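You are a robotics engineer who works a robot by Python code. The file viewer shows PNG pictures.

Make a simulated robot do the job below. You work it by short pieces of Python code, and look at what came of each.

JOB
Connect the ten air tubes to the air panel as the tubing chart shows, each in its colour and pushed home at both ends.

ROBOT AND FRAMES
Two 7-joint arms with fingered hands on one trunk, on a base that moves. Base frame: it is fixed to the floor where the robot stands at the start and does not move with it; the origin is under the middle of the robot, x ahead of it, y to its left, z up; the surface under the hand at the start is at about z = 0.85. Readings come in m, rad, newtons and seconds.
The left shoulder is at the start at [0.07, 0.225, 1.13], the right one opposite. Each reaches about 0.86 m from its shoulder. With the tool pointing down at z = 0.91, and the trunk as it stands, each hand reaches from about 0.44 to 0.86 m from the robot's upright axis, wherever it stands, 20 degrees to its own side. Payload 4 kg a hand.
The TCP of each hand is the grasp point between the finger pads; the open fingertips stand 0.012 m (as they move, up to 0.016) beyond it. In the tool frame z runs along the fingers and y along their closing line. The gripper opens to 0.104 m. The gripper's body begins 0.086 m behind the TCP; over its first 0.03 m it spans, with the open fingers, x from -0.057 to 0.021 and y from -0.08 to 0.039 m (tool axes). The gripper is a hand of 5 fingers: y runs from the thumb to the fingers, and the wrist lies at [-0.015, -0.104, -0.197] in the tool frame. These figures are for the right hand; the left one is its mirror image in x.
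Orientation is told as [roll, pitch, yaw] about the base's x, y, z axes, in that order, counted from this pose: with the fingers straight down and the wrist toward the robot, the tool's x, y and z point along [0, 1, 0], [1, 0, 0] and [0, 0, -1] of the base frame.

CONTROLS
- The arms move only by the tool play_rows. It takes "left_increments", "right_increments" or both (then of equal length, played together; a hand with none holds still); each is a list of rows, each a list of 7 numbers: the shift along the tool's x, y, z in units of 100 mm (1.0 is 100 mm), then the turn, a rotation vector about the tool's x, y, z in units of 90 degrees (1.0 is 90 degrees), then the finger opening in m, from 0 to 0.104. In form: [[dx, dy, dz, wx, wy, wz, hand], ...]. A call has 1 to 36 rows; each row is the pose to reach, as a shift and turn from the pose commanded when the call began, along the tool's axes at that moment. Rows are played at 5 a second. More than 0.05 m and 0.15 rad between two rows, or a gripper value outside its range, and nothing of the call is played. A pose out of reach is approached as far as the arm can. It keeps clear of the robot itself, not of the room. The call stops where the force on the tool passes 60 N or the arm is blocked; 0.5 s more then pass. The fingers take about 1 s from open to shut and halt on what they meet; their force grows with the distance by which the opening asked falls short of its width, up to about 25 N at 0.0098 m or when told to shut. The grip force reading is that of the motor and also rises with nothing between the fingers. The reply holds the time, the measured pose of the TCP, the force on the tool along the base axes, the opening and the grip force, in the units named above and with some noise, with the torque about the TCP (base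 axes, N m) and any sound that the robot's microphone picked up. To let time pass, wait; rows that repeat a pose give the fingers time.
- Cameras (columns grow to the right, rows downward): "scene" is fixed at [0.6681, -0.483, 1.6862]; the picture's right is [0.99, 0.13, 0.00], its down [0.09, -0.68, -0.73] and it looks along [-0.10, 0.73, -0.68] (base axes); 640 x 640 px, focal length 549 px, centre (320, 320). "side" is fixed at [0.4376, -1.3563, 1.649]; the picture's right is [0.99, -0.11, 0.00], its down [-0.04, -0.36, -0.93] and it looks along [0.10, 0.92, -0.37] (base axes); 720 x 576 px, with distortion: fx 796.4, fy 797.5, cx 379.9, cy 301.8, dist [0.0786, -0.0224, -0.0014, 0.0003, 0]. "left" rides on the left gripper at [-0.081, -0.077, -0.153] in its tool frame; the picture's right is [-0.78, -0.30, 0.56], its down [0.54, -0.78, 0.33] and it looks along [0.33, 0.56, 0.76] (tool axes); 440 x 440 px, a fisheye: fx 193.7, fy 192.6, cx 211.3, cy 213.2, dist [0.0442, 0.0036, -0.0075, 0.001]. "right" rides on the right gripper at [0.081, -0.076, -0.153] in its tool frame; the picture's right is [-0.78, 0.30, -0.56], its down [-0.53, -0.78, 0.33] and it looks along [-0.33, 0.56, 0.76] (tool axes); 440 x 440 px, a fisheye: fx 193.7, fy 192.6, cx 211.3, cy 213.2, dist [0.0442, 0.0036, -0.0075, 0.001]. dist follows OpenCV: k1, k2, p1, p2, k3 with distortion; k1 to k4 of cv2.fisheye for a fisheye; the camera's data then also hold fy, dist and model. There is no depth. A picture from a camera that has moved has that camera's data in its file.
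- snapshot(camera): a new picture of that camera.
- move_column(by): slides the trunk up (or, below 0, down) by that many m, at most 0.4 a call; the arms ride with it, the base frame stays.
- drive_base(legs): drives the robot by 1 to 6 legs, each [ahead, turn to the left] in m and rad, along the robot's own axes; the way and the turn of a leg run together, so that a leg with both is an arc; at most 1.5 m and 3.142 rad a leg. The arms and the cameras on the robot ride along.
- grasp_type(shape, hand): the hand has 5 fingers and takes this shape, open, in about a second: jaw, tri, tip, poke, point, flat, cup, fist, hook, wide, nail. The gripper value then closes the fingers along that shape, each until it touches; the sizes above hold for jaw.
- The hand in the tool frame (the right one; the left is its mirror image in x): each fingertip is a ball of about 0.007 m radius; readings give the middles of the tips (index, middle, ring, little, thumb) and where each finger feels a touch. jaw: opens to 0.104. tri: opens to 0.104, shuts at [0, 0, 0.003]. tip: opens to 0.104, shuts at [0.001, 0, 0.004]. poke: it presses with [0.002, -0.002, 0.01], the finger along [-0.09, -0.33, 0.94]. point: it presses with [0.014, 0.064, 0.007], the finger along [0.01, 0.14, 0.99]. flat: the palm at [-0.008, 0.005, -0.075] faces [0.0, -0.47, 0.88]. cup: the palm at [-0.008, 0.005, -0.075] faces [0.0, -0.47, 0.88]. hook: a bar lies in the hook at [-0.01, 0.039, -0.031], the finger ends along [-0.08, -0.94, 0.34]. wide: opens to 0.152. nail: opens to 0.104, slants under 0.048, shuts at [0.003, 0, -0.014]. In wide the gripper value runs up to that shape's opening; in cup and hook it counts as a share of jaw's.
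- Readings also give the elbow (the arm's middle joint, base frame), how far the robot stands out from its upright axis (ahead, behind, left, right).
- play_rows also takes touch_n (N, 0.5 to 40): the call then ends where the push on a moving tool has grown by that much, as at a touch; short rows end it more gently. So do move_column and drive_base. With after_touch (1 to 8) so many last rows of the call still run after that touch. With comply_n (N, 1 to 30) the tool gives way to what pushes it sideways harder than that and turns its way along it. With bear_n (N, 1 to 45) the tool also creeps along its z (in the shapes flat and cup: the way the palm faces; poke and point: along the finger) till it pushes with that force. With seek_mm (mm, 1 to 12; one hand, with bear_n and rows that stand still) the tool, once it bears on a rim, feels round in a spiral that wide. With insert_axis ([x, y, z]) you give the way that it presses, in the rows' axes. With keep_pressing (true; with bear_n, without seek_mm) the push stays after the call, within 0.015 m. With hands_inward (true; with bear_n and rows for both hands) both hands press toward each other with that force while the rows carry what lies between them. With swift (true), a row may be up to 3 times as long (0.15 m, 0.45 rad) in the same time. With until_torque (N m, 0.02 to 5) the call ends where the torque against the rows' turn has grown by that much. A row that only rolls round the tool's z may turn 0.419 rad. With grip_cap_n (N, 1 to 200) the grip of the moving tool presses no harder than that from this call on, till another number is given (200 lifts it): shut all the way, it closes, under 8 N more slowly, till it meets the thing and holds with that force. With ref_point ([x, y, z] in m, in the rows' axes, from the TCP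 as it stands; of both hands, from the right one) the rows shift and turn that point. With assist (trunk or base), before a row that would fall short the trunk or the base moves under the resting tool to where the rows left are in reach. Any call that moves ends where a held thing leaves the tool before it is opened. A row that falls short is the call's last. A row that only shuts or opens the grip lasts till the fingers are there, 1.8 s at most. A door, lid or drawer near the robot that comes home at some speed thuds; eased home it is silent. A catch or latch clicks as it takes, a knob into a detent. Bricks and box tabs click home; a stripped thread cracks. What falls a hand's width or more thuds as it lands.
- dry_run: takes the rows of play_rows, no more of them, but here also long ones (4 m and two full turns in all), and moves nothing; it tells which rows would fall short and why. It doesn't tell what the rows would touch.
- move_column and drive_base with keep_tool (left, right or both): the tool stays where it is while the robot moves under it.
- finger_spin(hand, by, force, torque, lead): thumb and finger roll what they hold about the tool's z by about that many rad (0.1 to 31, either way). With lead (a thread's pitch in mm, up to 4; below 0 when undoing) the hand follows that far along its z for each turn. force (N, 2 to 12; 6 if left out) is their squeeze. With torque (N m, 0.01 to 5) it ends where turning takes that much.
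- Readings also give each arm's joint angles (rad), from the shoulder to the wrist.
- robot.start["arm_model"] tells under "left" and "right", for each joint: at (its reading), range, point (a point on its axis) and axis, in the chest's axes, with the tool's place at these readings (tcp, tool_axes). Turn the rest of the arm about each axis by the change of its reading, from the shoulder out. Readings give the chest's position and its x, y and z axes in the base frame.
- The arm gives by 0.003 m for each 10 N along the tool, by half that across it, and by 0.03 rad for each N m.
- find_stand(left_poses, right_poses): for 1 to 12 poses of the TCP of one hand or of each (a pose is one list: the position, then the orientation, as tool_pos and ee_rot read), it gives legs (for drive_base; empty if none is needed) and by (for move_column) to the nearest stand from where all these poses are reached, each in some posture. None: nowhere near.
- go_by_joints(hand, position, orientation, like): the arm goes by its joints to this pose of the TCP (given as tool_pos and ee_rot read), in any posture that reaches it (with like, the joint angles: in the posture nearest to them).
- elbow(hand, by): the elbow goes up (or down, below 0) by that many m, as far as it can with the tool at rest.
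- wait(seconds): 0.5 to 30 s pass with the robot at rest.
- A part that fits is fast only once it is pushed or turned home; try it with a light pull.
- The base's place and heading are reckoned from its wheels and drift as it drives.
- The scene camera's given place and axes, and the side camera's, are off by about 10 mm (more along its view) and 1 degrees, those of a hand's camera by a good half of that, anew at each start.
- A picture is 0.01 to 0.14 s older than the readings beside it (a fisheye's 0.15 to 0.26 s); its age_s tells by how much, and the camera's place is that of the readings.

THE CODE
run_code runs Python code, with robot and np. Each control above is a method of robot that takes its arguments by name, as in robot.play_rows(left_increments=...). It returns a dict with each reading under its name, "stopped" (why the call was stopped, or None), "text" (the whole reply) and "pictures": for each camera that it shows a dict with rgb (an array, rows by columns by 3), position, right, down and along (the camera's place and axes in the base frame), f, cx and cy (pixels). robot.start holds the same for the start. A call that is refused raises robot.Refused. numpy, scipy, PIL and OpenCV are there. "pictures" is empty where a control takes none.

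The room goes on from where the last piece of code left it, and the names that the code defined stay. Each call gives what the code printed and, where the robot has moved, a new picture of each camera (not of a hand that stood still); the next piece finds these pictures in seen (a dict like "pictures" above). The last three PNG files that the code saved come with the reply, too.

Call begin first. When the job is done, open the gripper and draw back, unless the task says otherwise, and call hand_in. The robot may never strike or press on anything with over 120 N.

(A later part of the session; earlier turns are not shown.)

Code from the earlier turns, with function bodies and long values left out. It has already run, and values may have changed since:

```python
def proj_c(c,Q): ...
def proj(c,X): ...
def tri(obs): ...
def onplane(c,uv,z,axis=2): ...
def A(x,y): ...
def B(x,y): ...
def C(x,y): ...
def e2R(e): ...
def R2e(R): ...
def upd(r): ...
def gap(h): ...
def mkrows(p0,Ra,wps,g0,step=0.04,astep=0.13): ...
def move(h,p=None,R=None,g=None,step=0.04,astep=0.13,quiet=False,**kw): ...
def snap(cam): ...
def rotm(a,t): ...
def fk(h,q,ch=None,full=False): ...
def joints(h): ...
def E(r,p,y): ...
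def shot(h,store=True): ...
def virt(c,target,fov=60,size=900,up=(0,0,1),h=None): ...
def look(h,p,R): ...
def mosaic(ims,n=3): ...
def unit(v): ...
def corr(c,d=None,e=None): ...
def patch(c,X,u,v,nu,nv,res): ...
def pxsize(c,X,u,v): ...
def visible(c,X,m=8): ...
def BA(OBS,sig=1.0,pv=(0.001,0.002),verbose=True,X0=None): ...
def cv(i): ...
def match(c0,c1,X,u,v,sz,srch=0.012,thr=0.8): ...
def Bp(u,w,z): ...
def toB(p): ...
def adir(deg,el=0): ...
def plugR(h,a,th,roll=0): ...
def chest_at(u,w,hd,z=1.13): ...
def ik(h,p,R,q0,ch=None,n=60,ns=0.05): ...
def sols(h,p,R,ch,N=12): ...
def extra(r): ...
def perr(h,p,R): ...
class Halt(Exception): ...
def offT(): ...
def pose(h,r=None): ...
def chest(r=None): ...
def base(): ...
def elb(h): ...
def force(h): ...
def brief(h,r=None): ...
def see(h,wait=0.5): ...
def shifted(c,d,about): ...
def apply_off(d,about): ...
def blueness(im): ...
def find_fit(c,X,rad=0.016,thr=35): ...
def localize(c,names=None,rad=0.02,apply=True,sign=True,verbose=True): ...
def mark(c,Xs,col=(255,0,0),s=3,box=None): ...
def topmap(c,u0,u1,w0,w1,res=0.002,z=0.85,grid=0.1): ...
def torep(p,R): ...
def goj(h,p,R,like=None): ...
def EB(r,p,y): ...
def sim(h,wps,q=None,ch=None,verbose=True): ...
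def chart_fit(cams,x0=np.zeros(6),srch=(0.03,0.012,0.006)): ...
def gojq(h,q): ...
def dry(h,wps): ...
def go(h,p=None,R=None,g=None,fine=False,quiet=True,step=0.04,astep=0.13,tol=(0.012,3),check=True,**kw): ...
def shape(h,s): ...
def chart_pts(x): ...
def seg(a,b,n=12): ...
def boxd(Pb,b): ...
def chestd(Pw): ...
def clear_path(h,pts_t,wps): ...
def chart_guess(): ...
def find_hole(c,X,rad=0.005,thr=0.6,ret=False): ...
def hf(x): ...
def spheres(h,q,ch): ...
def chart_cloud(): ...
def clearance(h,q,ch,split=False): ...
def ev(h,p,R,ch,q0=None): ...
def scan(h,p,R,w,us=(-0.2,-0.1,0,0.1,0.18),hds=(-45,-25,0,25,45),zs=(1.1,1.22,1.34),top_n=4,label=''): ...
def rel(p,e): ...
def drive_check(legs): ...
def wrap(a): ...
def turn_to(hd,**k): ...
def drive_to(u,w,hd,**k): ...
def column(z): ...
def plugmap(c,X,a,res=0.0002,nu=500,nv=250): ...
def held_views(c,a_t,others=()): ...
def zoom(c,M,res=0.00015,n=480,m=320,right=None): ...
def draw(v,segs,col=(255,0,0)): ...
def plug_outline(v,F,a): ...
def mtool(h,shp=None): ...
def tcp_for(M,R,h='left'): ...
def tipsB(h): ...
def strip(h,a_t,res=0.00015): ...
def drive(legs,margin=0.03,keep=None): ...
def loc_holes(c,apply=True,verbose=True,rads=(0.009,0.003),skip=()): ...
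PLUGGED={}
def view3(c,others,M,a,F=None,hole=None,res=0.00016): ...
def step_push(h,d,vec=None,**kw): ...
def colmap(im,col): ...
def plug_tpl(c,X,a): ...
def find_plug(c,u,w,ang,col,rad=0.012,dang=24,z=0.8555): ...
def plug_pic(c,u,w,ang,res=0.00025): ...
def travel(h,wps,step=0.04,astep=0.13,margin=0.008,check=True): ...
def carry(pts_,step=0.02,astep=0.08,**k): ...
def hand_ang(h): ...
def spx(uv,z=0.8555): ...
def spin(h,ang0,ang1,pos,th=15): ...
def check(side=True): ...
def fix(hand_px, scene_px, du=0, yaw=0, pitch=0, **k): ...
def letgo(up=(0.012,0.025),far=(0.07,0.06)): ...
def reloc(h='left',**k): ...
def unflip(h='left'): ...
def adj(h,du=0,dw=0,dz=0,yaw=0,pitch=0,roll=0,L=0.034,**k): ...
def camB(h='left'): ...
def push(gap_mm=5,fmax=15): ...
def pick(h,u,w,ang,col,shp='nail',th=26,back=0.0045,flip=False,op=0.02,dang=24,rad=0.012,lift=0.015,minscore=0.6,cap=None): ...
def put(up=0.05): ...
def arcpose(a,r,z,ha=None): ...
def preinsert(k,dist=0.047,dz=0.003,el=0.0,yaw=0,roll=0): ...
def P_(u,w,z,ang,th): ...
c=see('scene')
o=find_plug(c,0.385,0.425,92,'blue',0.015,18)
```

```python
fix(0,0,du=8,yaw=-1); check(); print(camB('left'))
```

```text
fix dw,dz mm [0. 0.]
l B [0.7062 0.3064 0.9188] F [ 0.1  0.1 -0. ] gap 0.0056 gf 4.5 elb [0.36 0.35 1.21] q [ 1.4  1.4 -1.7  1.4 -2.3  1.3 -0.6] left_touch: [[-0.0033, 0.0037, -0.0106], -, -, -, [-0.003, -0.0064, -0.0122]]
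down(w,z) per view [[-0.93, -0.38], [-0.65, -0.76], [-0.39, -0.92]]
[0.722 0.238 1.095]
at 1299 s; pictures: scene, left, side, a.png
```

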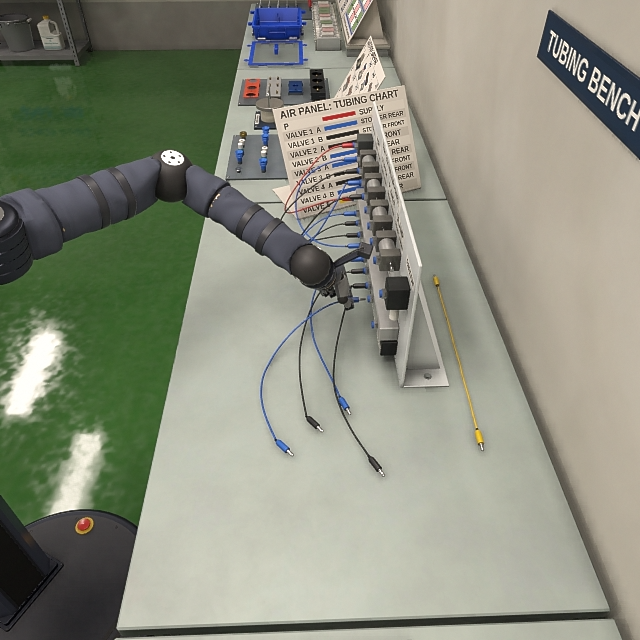

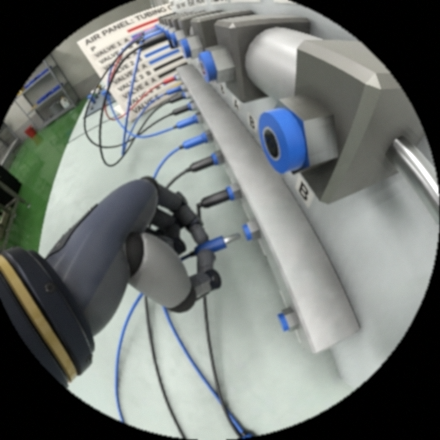

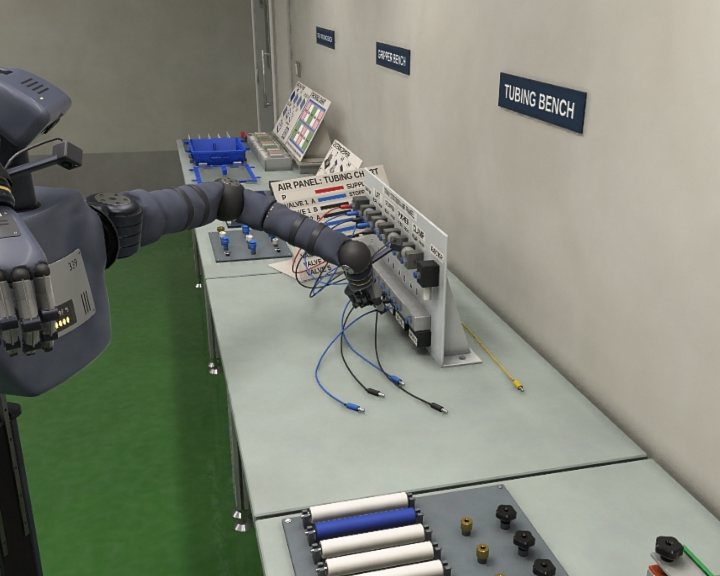

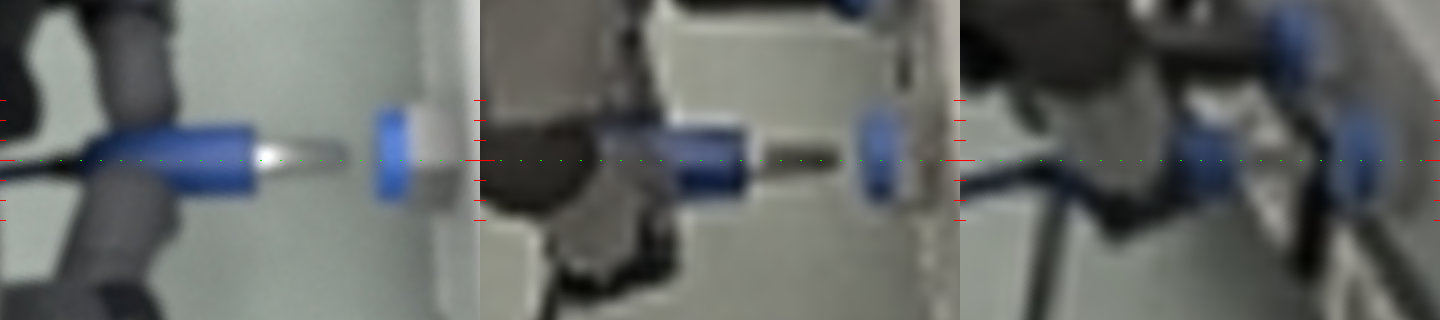

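```python
push(4.5); letgo(); print(PLUGGED); brief('left')
c=see('scene'); T={}
for n,(px,col) in dict(t4B=((283,446),'blue'),t3B=((313,423),'black'),t3A=((344,405),'blue'),t4A=((376,465),'black')).items():
    u,w=spx(px); T[n]=find_plug(c,u,w,-58,col,0.012,24); print(n,np.round(T[n],3))
```

```text
3:0/-0/0 5:-0/-0/-1 7:0/0/-1 9:2/-0/-0 11:2/-0/-0 13:3/-0/-0 15:3/-1/-0 17:4/-1/-0 19:7/-1/-0 21:9/-1/-0 23:10/-0/-0 25:10/-1/0 27:10/-1/0 heard: snap 29:13/-2/-0 31:17/-1/-0
pull -14 -9 -5 -2 1 3
{'1A': 'blue', '1B': 'black', '2A': 'black', 'P': 'red', 'SUP': 'red', '2B': 'blue', 'LR': 'blue', 'LF': 'black', 'SR': 'blue', 'SF': 'black', '3A': 'blue', '3B': 'black', '4A': 'black', '4B': 'blue'}
l B [0.6548 0.3041 0.9754] F [-0.2 -0.1 -0.1] gap 0.0161 gf 0.0 elb [0.32 0.38 1.22] q [ 1.4  1.5 -1.6  1.7 -2.3  1.5 -0.6]
t4B [  0.558  -0.012 -48.      0.987]
t3B [  0.616   0.039 -52.      0.883]
t3A [  0.676   0.082 -65.      0.962]
t4A [  0.723  -0.056 -61.      0.88 ]
at 1321 s; pictures: scene, left, side, a.png
```

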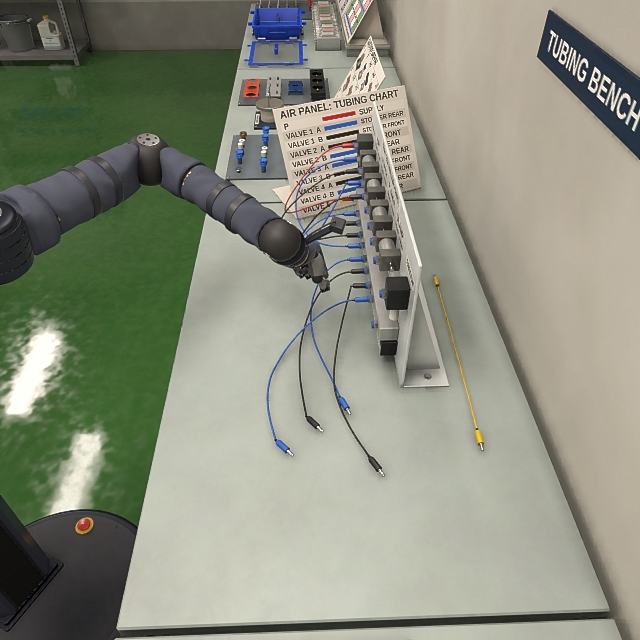

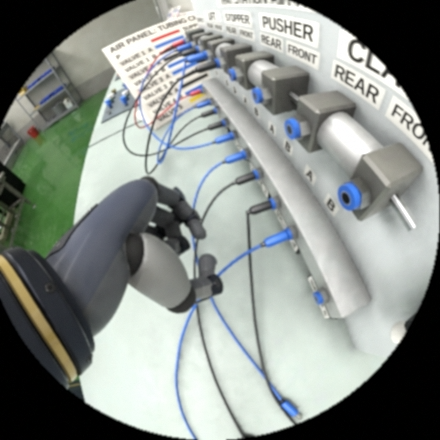

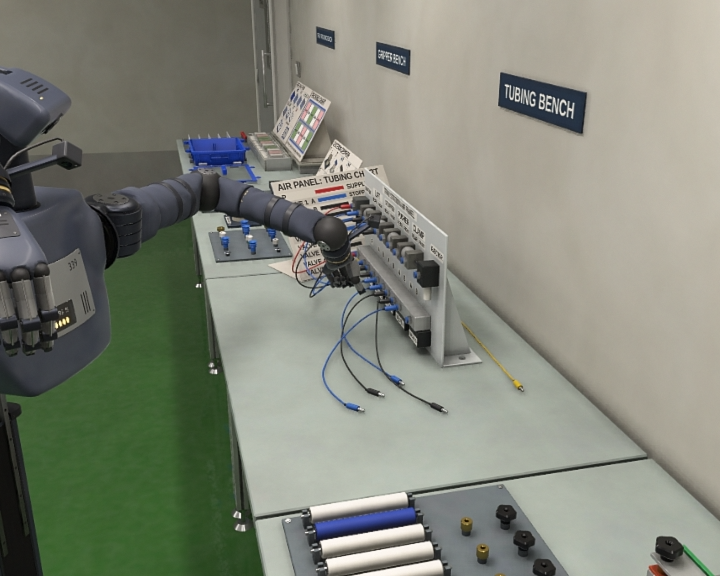

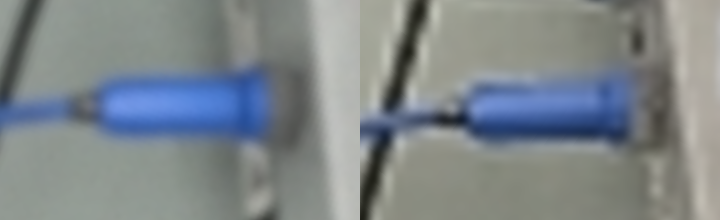

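```python
go('left',g=0.02); o=T['t4B']
travel('left',[(Bp(0.58,0.18,0.99),plugR('left',adir(-15),22)),(Bp(0.53,0.03,0.94),plugR('left',adir(o[2]),18))])
pick('left',o[0],o[1],o[2],'blue',th=18); brief('left')
carry([(0.50,0.05,0.90,-35),(0.44,0.20,0.94,-15),(0.45,0.36,0.99,0),(0.53,0.43,1.06,0),(0.61,0.45,1.075,0)]); brief('left')
preinsert('PR',dz=0.003,el=0,yaw=2)
```

```text
plug at [ 0.5547 -0.0111] -48.0 score 0.98
tips z [0.8575 0.8586] ['left_touch: [[0.0033, 0.0199, -0.0077], -, -, -, [0.002, -0.0204, -0.0082]]']
gap 0.0083 0.0067 gf 3.1
l B [ 0.5523 -0.008   0.8565] F [ 0.2  0.1 -0.2] gap 0.0067 gf 3.1 elb [0.42 0.26 1.16] q [ 1.3  1.  -1.8  2.  -2.6  1.5 -0.5] left_touch: [[-0.003, 0.0039, -0.0131], -, -, -, [-0.0019, -0.007, -0.0148]]
l B [0.613  0.4522 1.063 ] F [-0.3  0.  -0.1] gap 0.0067 gf 3.7 elb [0.24 0.43 1.24] q [ 1.3  1.8 -1.3  1.6 -2.2  1.5 -1.1] left_touch: [[-0.0026, 0.0037, -0.0129], -, -, -, [-0.0015, -0.0071, -0.0139]]
loc_holes: only 0
l B [0.6945 0.459  1.046 ] F [-0.   0.4 -0.3] gap 0.0059 gf 4.6 elb [0.31 0.39 1.22] q [ 1.3  1.5 -1.3  1.2 -2.3  1.5 -1.2] left_touch: [[-0.0022, 0.0037, -0.013], -, -, -, [-0.0029, -0.0074, -0.0134]]
down(w,z) per view [[-0.9, -0.44], [-0.52, -0.85], [-0.3, -0.95]]
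cam [0.728 0.383 1.216]
at 1351 s; pictures: scene, left, side, pk.png, a.png
```

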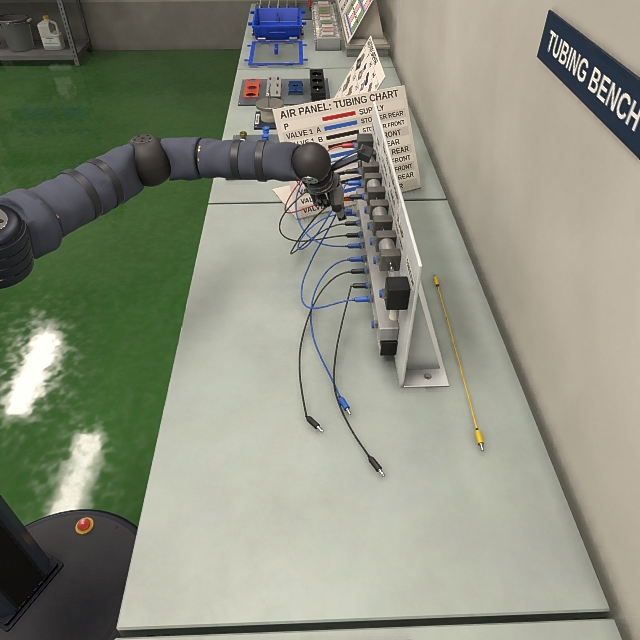

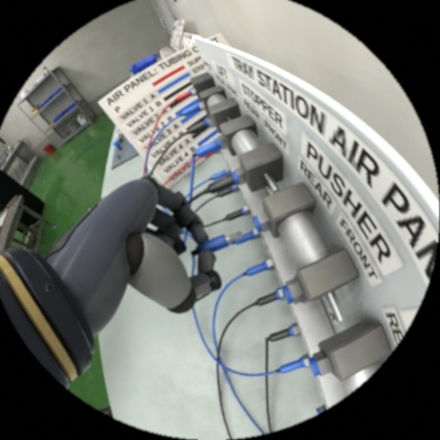

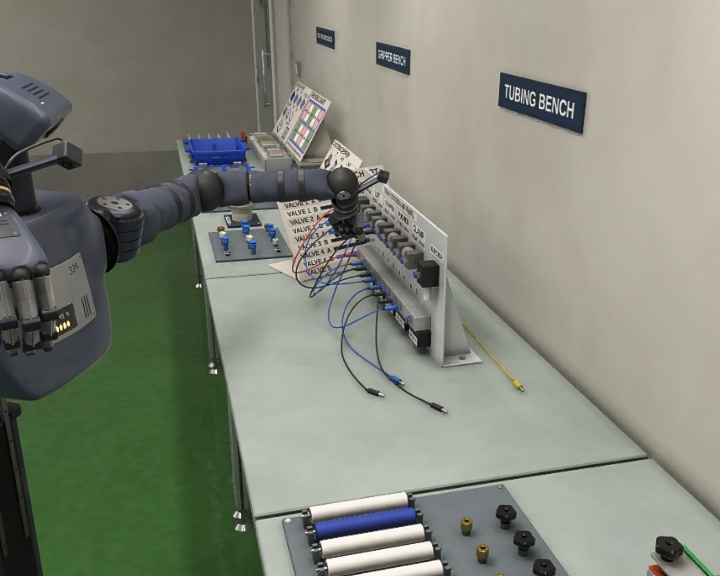

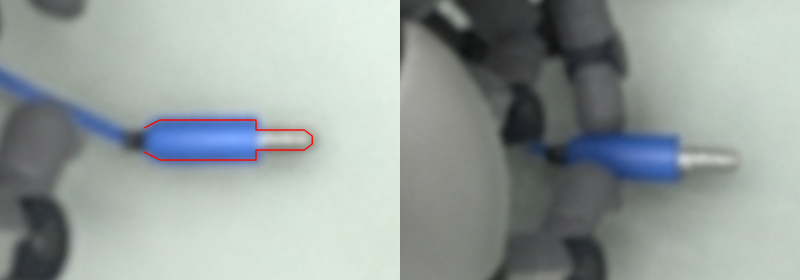

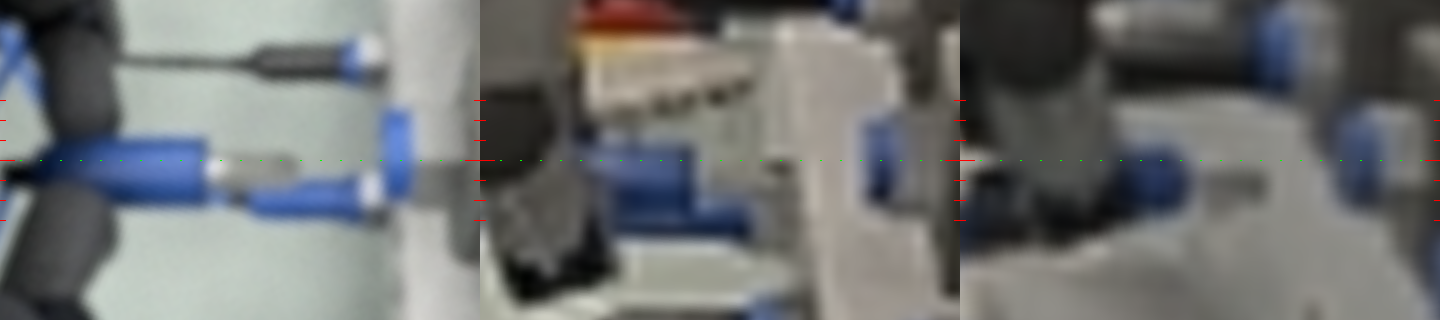

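```python
fix(17,22,du=8); check()
```

```text
fix dw,dz mm [1.4 3.2]
l B [0.7029 0.4603 1.0482] F [0.  0.1 0.1] gap 0.0059 gf 4.2 elb [0.32 0.38 1.22] q [ 1.3  1.5 -1.3  1.2 -2.3  1.5 -1.3] left_touch: [[-0.0029, 0.0047, -0.0126], -, -, -, [-0.0034, -0.0073, -0.0127]]
down(w,z) per view [[-0.91, -0.42], [-0.52, -0.85], [-0.3, -0.95]]
at 1352 s; pictures: scene, left, side, a.png
```

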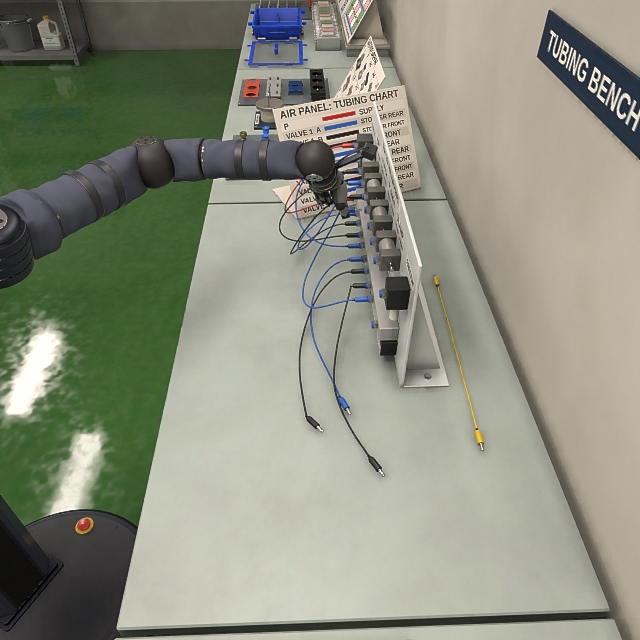

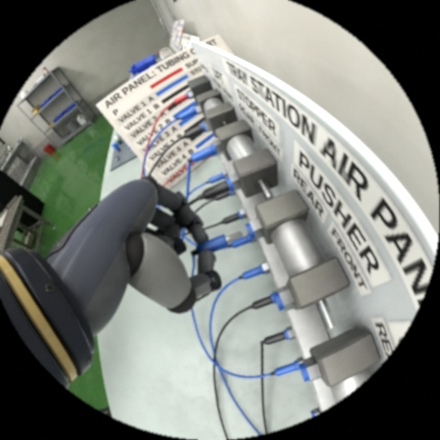

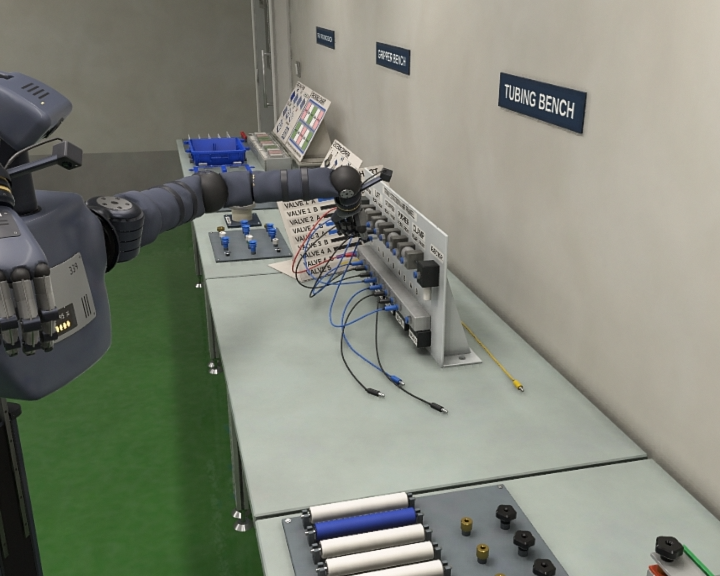

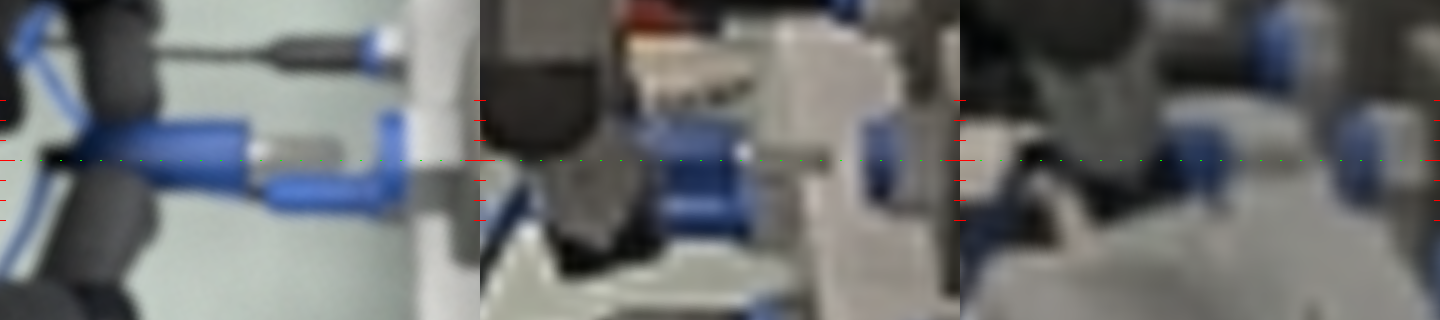

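```python
fix(-3,0); push(6); letgo(far=(0.07,0.07)); print(PLUGGED); brief('left')
```

```text
fix dw,dz mm [-0.7  0.5]
3:0/-0/-0 6:-0/0/-0 8:0/0/0 10:1/0/-0 12:2/0/-0 14:5/0/0 16:2/0/0 18:5/0/-1 20:6/0/-0 22:8/-1/-0 24:11/-1/-1 26:9/2/-1 heard: snap 28:9/0/-0 30:14/-1/-3 32:17/-2/-2
pull -14 -9 -6 -3 -1 1 2 4
{'1A': 'blue', '1B': 'black', '2A': 'black', 'P': 'red', 'SUP': 'red', '2B': 'blue', 'LR': 'blue', 'LF': 'black', 'SR': 'blue', 'SF': 'black', '3A': 'blue', '3B': 'black', '4A': 'black', '4B': 'blue', 'PR': 'blue'}
l B [0.6528 0.4567 1.1184] F [0.1 0.2 0.1] gap 0.0169 gf 0.0 elb [0.29 0.4  1.23] q [ 1.4  1.7 -1.2  1.4 -2.3  1.7 -1.3]
at 1378 s; pictures: scene, left, side, a.png
```

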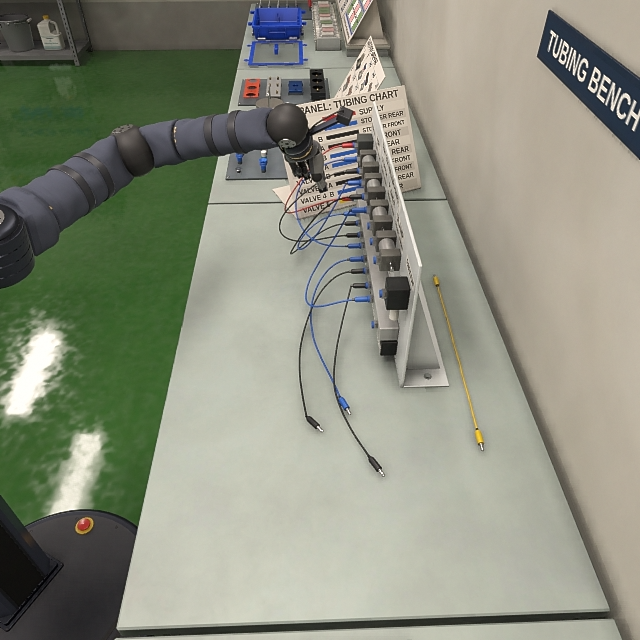

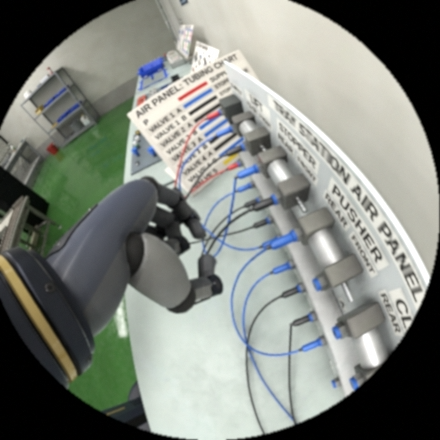

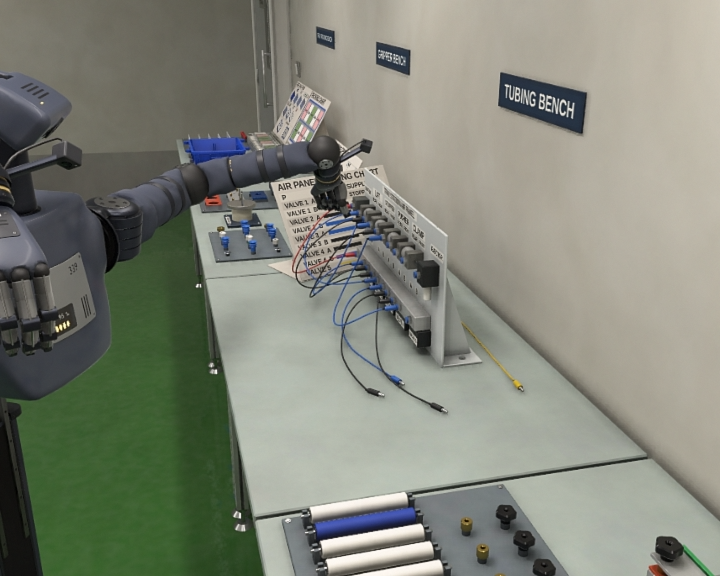

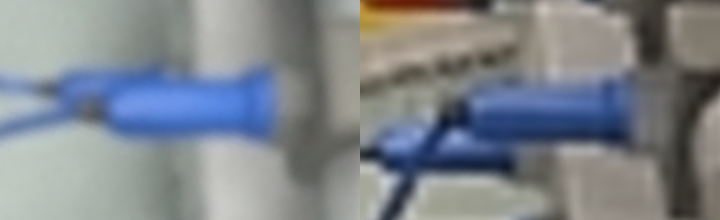

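```python
go('left',g=0.02); o=T['t4A']
travel('left',[(Bp(0.58,0.28,1.10),plugR('left',adir(-15),26)),(Bp(0.60,0.08,1.02),plugR('left',adir(-40),22)),(Bp(0.69,-0.01,0.94),plugR('left',adir(o[2]),18))])
pick('left',o[0],o[1],o[2],'black',th=18); brief('left')
carry([(0.66,-0.03,0.91,-60),(0.53,0.04,0.95,-45),(0.45,0.17,0.98,-20),(0.45,0.30,1.01,0),(0.53,0.37,1.06,0),(0.61,0.39,1.075,0)]); brief('left')
preinsert('PF',dz=0.005,el=0,yaw=2)
```

```text
plug at [ 0.7186 -0.054 ] -61.0 score 0.89
tips z [0.8581 0.8587] ['left_touch: [-, -, -, -, [0.0018, -0.0203, -0.0083]]']
gap 0.0072 0.0069 gf 2.8
l B [ 0.7174 -0.0517  0.8573] F [-0.3 -0.  -0.2] gap 0.0069 gf 2.8 elb [0.43 0.21 1.14] q [ 1.2  0.9 -1.6  1.4 -2.5  1.1 -1.1] left_touch: [[-0.0038, 0.0047, -0.0131], -, -, -, [-0.0035, -0.0064, -0.0149]]
Traceback (most recent call last):
  File "code144", line 4, in <module>
    carry([(0.66,-0.03,0.91,-60),(0.53,0.04,0.95,-45),(0.45,0.17,0.98,-20),(0.45,0.30,1.01,0),(0.53,0.37,1.06,0),(0.61,0.39,1.075,0)]); brief('left')
    ~~~~~^^^^^^^^^^^^^^^^^^^^^^^^^^^^^^^^^^^^^^^^^^^^^^^^^^^^^^^^^^^^^^^^^^^^^^^^^^^^^^^^^^^^^^^^^^^^^^^^^^^^^^^^^^^^^^^^^^^^^^^^^^^^^
  File "code59", line 32, in carry
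    travel(h,wps,step,astep,**k)
    ~~~~~~^^^^^^^^^^^^^^^^^^^^^^
  File "code58", line 38, in travel
    if not t.startswith('every row'): raise Halt('dry: '+t)
                                      ^^^^^^^^^^^^^^^^^^^^^
Halt: dry: left hand would fall short: row 5, 6 (row 5: joint 4 at its end (1 is at the shoulder); short by 0.02 m and 0.052 rad; another posture of the arm reaches the last pose; with assist the robot looks for a place from which the rows are in reach)
at 1394 s; pictures: scene, left, side, pk.png
```

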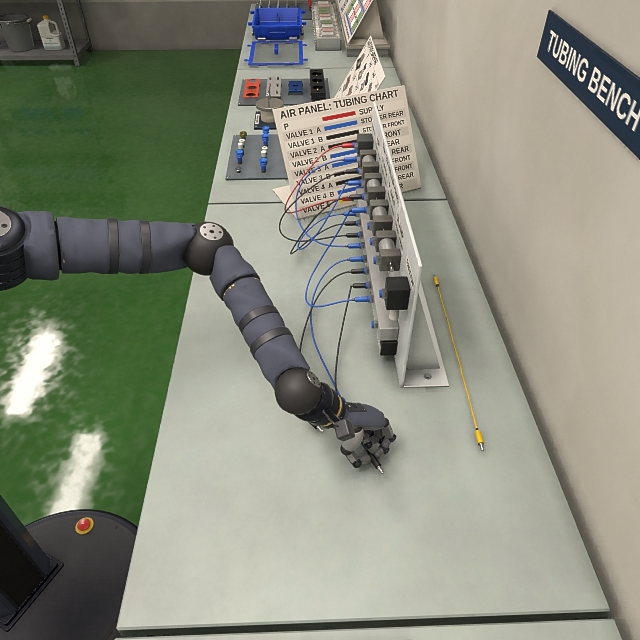

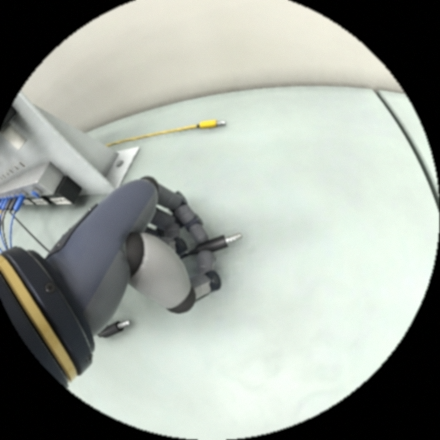

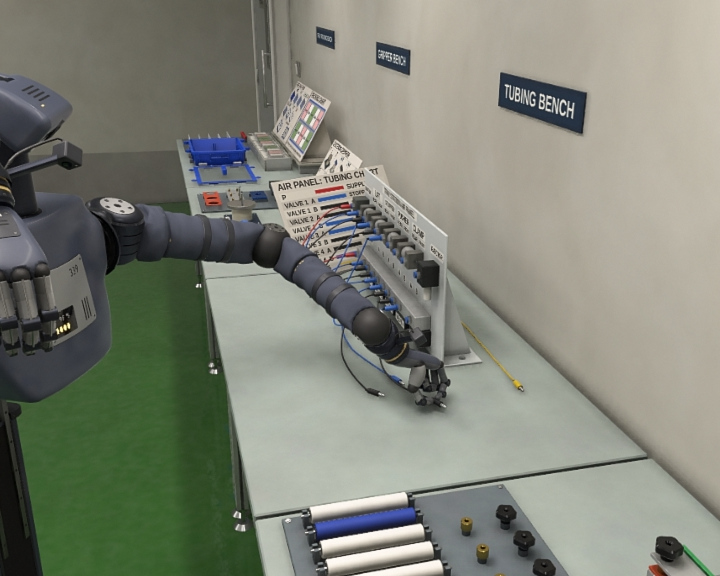

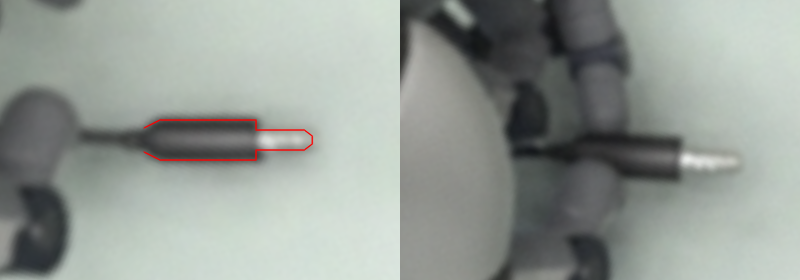

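```python
carry([(0.66,-0.03,0.91,-60),(0.55,0.04,0.945,-35),(0.49,0.17,0.965,-5),(0.49,0.30,1.0,5),(0.55,0.37,1.06,0),(0.61,0.39,1.075,0)]); brief('left')
preinsert('PF',dz=0.005,el=0,yaw=2)
```

```text
l B [0.6123 0.3918 1.061 ] F [0.3 0.2 0.4] gap 0.0069 gf 3.4 elb [0.25 0.42 1.24] q [ 1.3  1.8 -1.2  1.7 -2.2  1.6 -1. ] left_touch: [[-0.0027, 0.0039, -0.0123], -, -, -, [-0.0038, -0.0075, -0.014]]
loc_holes: only 0
l B [0.6949 0.3933 1.0508] F [-0.2  0.3  0.4] gap 0.0056 gf 4.5 elb [0.33 0.38 1.21] q [ 1.2  1.5 -1.2  1.4 -2.3  1.6 -1.1] left_touch: [[-0.0025, 0.002, -0.013], -, -, -, [-0.0029, -0.0086, -0.0117]]
down(w,z) per view [[-0.9, -0.44], [-0.55, -0.84], [-0.31, -0.95]]
cam [0.727 0.317 1.221]
at 1408 s; pictures: scene, left, side, a.png
```

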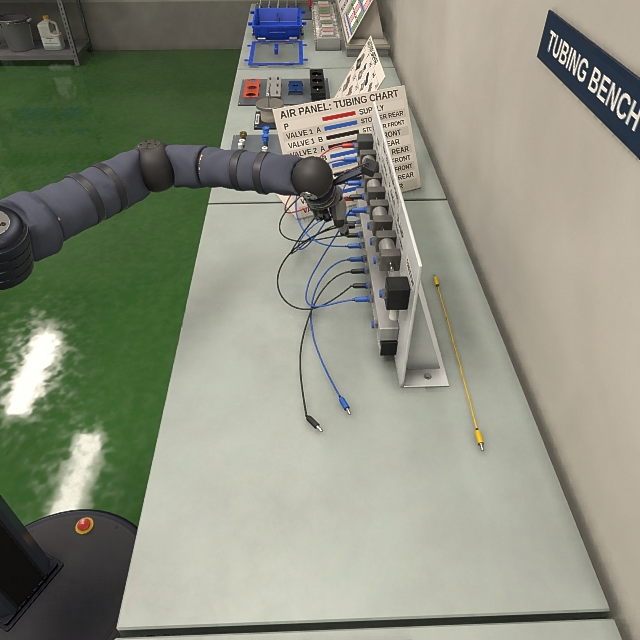

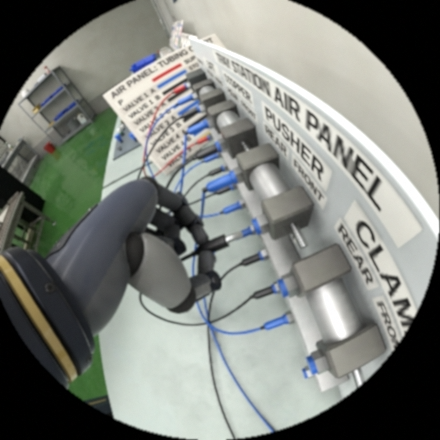

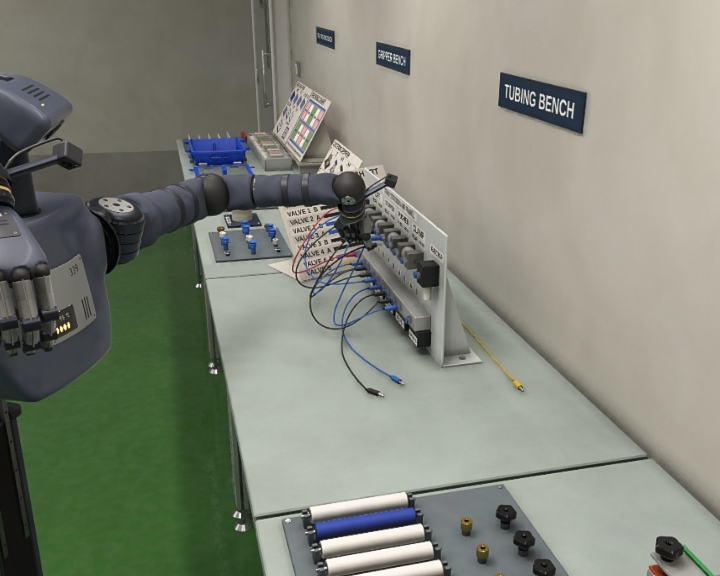

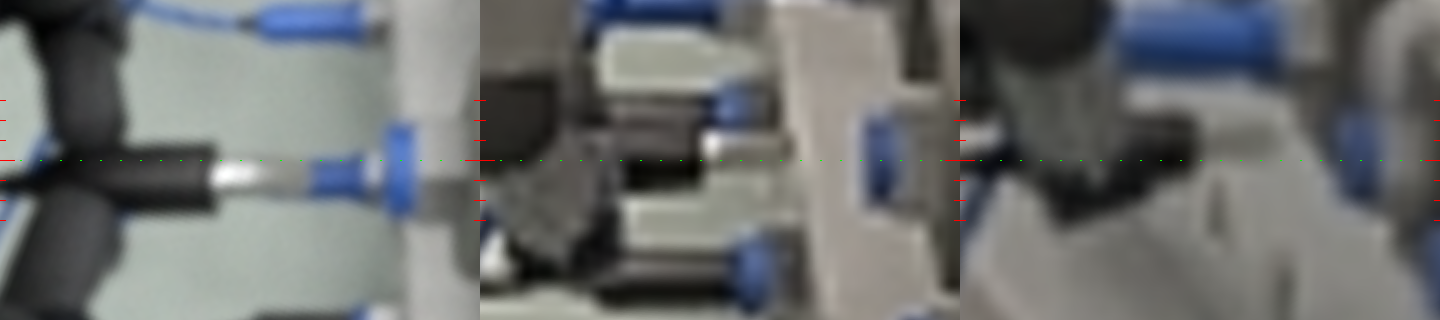

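```python
fix(8,-12,du=6,pitch=-3,yaw=1); check()
```

```text
fix dw,dz mm [ 3.7 -4.8]
l B [0.7011 0.3968 1.0471] F [ 0.1  0.7 -0.3] gap 0.0049 gf 4.7 elb [0.34 0.37 1.21] q [ 1.3  1.4 -1.2  1.3 -2.3  1.7 -1.2] left_touch: [[-0.0013, 0.0032, -0.0108], -, -, -, [-0.0033, -0.0067, -0.0118]]
down(w,z) per view [[-0.91, -0.42], [-0.55, -0.84], [-0.31, -0.95]]
at 1409 s; pictures: scene, left, side, a.png
```

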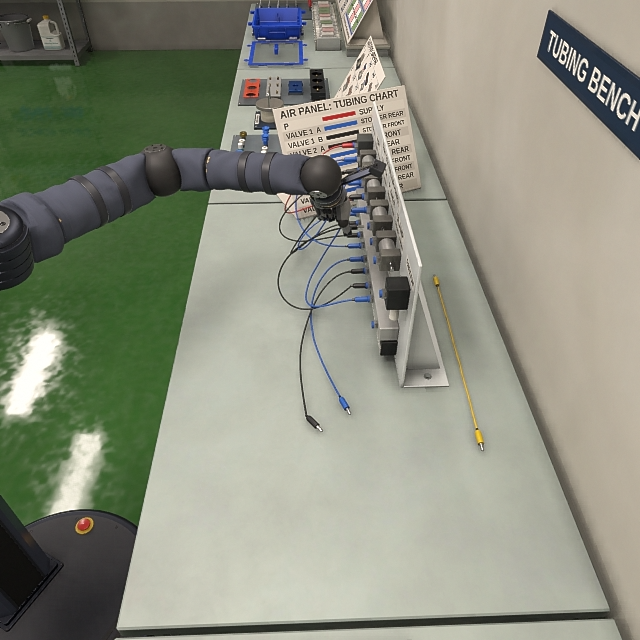

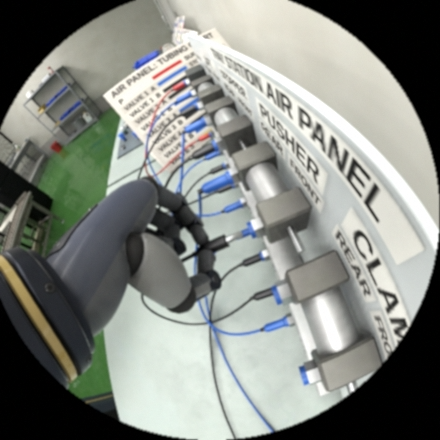

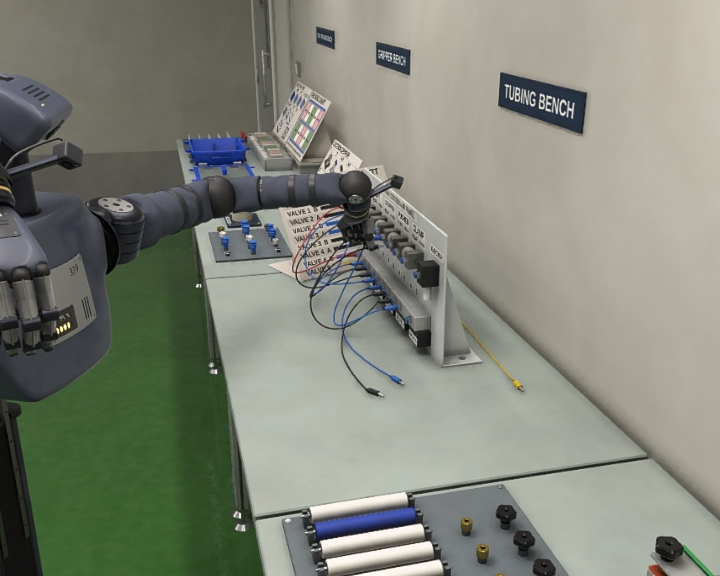

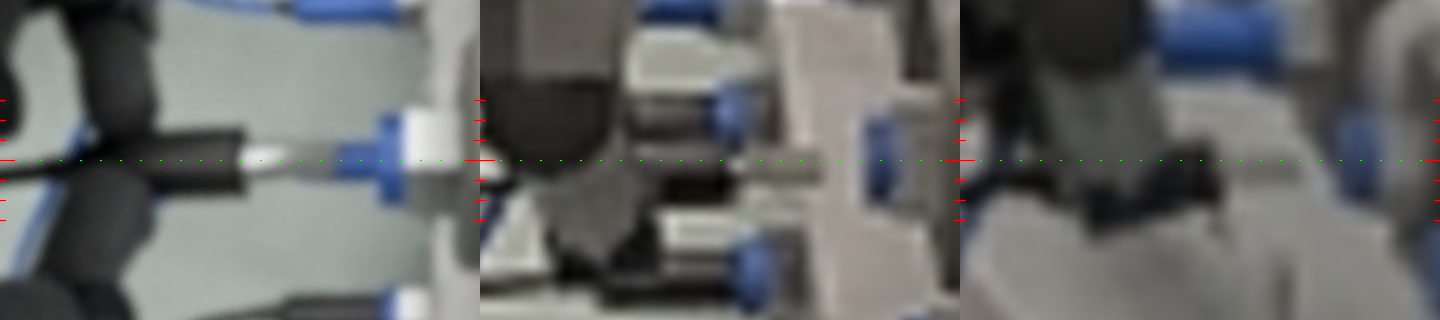

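```python
fix(0,5); push(7); letgo(far=(0.07,0.07)); print(PLUGGED); brief('left')
c=see('scene')
for n,(px,col) in dict(t3B=((313,423),'black'),t3A=((344,404),'blue')).items():
    u,w=spx(px); T[n]=find_plug(c,u,w,-58,col,0.012,24); print(n,np.round(T[n],3))
```

```text
fix dw,dz mm [-0.6  1.4]
3:-0/-0/0 6:-0/0/0 8:-0/0/-0 10:1/0/-0 12:2/-0/-0 14:3/-0/-0 16:3/-1/0 18:4/-1/0 20:6/-1/-1 22:8/-1/-1 24:9/-1/-0 26:10/-1/-0 28:9/-0/1 heard: snap 30:11/-1/0 32:14/-1/-0 34:18/-2/-1
pull -13 -8 -4 -1 2 3 6
{'1A': 'blue', '1B': 'black', '2A': 'black', 'P': 'red', 'SUP': 'red', '2B': 'blue', 'LR': 'blue', 'LF': 'black', 'SR': 'blue', 'SF': 'black', '3A': 'blue', '3B': 'black', '4A': 'black', '4B': 'blue', 'PR': 'blue', 'PF': 'black'}
l B [0.6548 0.3975 1.1177] F [0.  0.  0.3] gap 0.016 gf 0.0 elb [0.31 0.39 1.22] q [ 1.4  1.6 -1.1  1.5 -2.3  1.9 -1.2]
t3B [  0.615   0.04  -53.      0.886]
t3A [  0.677   0.083 -70.      0.979]
at 1433 s; pictures: scene, left, side, a.png
```

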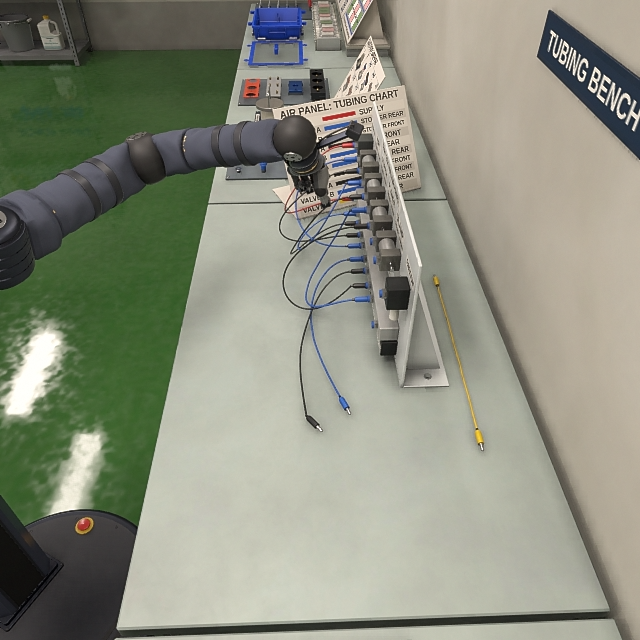

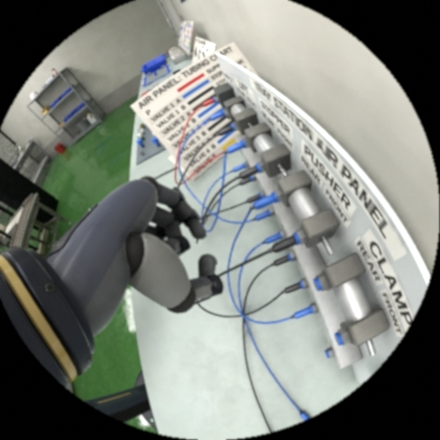

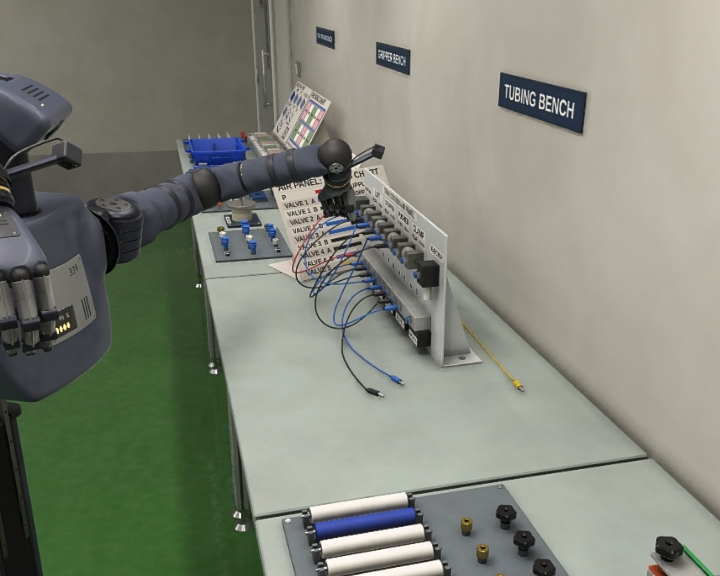

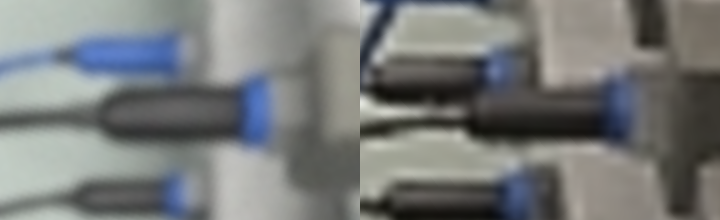

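```python
go('left',g=0.02); o=T['t3A']
travel('left',[(Bp(0.60,0.28,1.11),plugR('left',adir(-15),28)),(Bp(0.62,0.13,1.04),plugR('left',adir(-45),22)),(Bp(0.66,0.11,0.94),plugR('left',adir(o[2]),18))])
pick('left',o[0],o[1],o[2],'blue',th=18); brief('left')
carry([(0.65,0.09,0.91,-65),(0.60,0.13,0.98,-40),(0.58,0.22,1.04,-15),(0.61,0.32,1.07,0)]); brief('left')
preinsert('CR',dz=0.003,el=0,yaw=2)
```

```text
plug at [0.674  0.0834] -69.0 score 0.98
tips z [0.8586 0.8586] ['left_touch: [-, -, -, -, [0.0023, -0.0209, -0.0086]]']
gap 0.0087 0.007 gf 3.1
l B [0.6725 0.0856 0.8584] F [ 0.  -0.  -0.3] gap 0.007 gf 3.1 elb [0.37 0.34 1.16] q [ 1.   1.3 -1.4  1.7 -2.5  0.9 -1.3] left_touch: [[-0.0034, 0.0042, -0.0133], -, -, -, [-0.002, -0.0064, -0.0144]]
l B [0.6136 0.3214 1.0551] F [ 0.3  0.7 -1.4] gap 0.007 gf 2.7 elb [0.29 0.4  1.23] q [ 1.2  1.6 -1.2  1.8 -2.2  1.8 -0.8] left_touch: [[-0.0029, 0.0032, -0.0128], -, -, -, [-0.003, -0.0067, -0.0136]]
loc_holes: only 0
l B [0.6939 0.3372 1.0465] F [ 0.   0.2 -0.4] gap 0.0065 gf 4.1 elb [0.35 0.36 1.2 ] q [ 1.2  1.4 -1.1  1.4 -2.4  1.7 -1. ] left_touch: [[-0.0031, 0.0041, -0.0135], -, -, -, [-0.003, -0.0073, -0.0127]]
down(w,z) per view [[-0.9, -0.44], [-0.57, -0.82], [-0.32, -0.95]]
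cam [0.726 0.261 1.217]
at 1460 s; pictures: scene, left, side, pk.png, a.png
```

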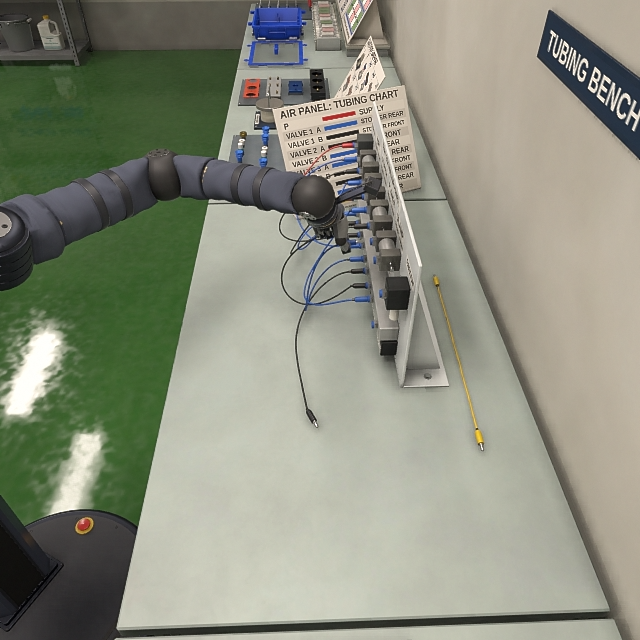

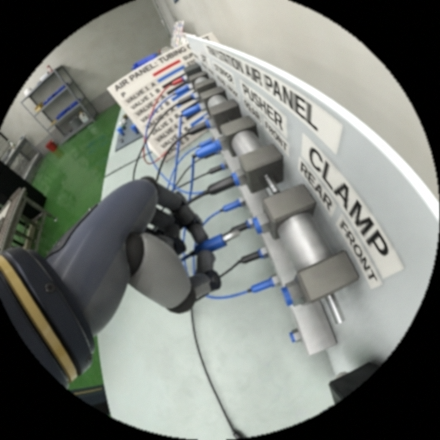

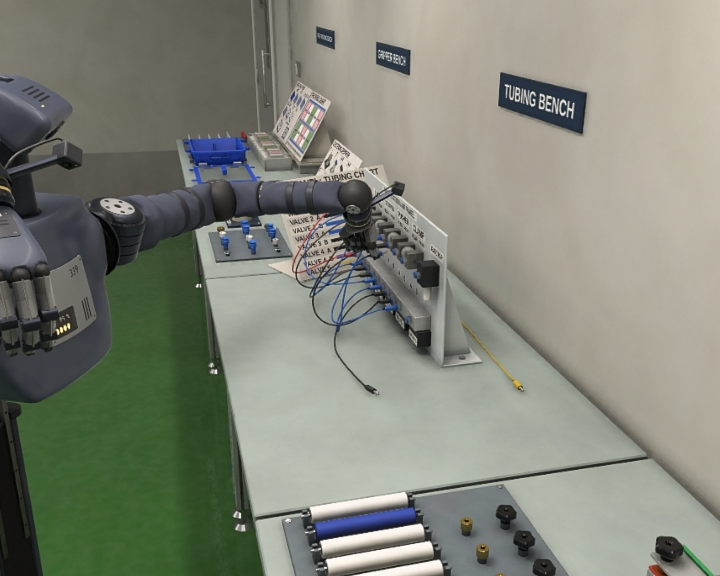

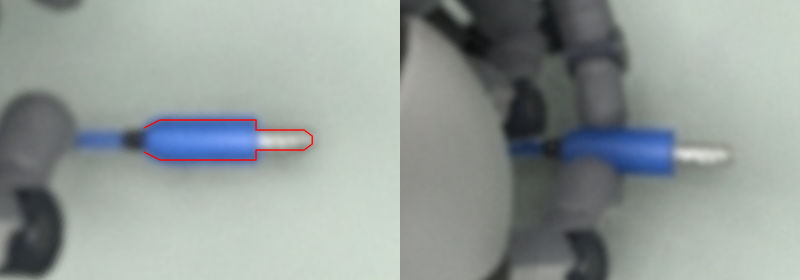

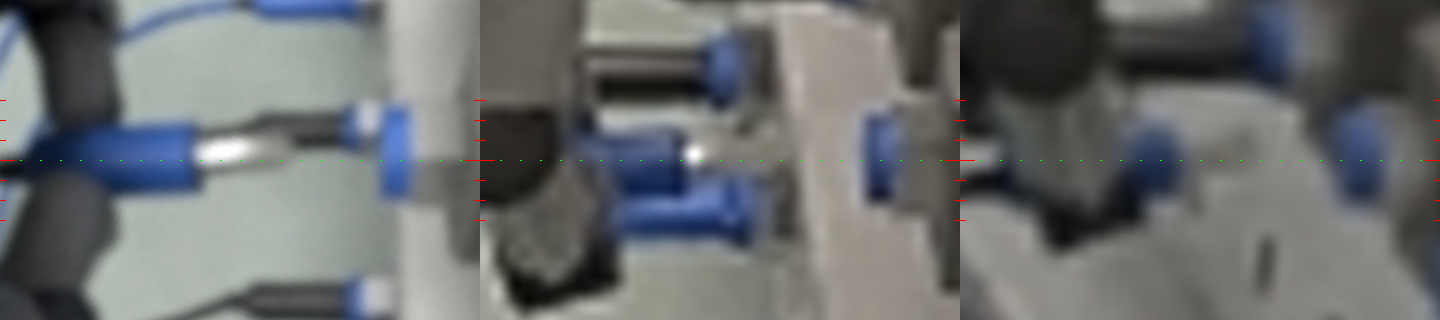

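```python
fix(-3,-3,du=9,pitch=-3,yaw=-2); check()
```

```text
fix dw,dz mm [-0.4 -0.3]
l B [0.7044 0.3379 1.0459] F [ 0.4 -0.1  0.1] gap 0.0065 gf 4.3 elb [0.36 0.35 1.2 ] q [ 1.2  1.4 -1.1  1.4 -2.4  1.7 -1.1] left_touch: [[-0.0027, 0.0039, -0.0129], -, -, -, [-0.0033, -0.0069, -0.0132]]
down(w,z) per view [[-0.9, -0.44], [-0.57, -0.82], [-0.32, -0.95]]
at 1461 s; pictures: scene, left, side, a.png
```

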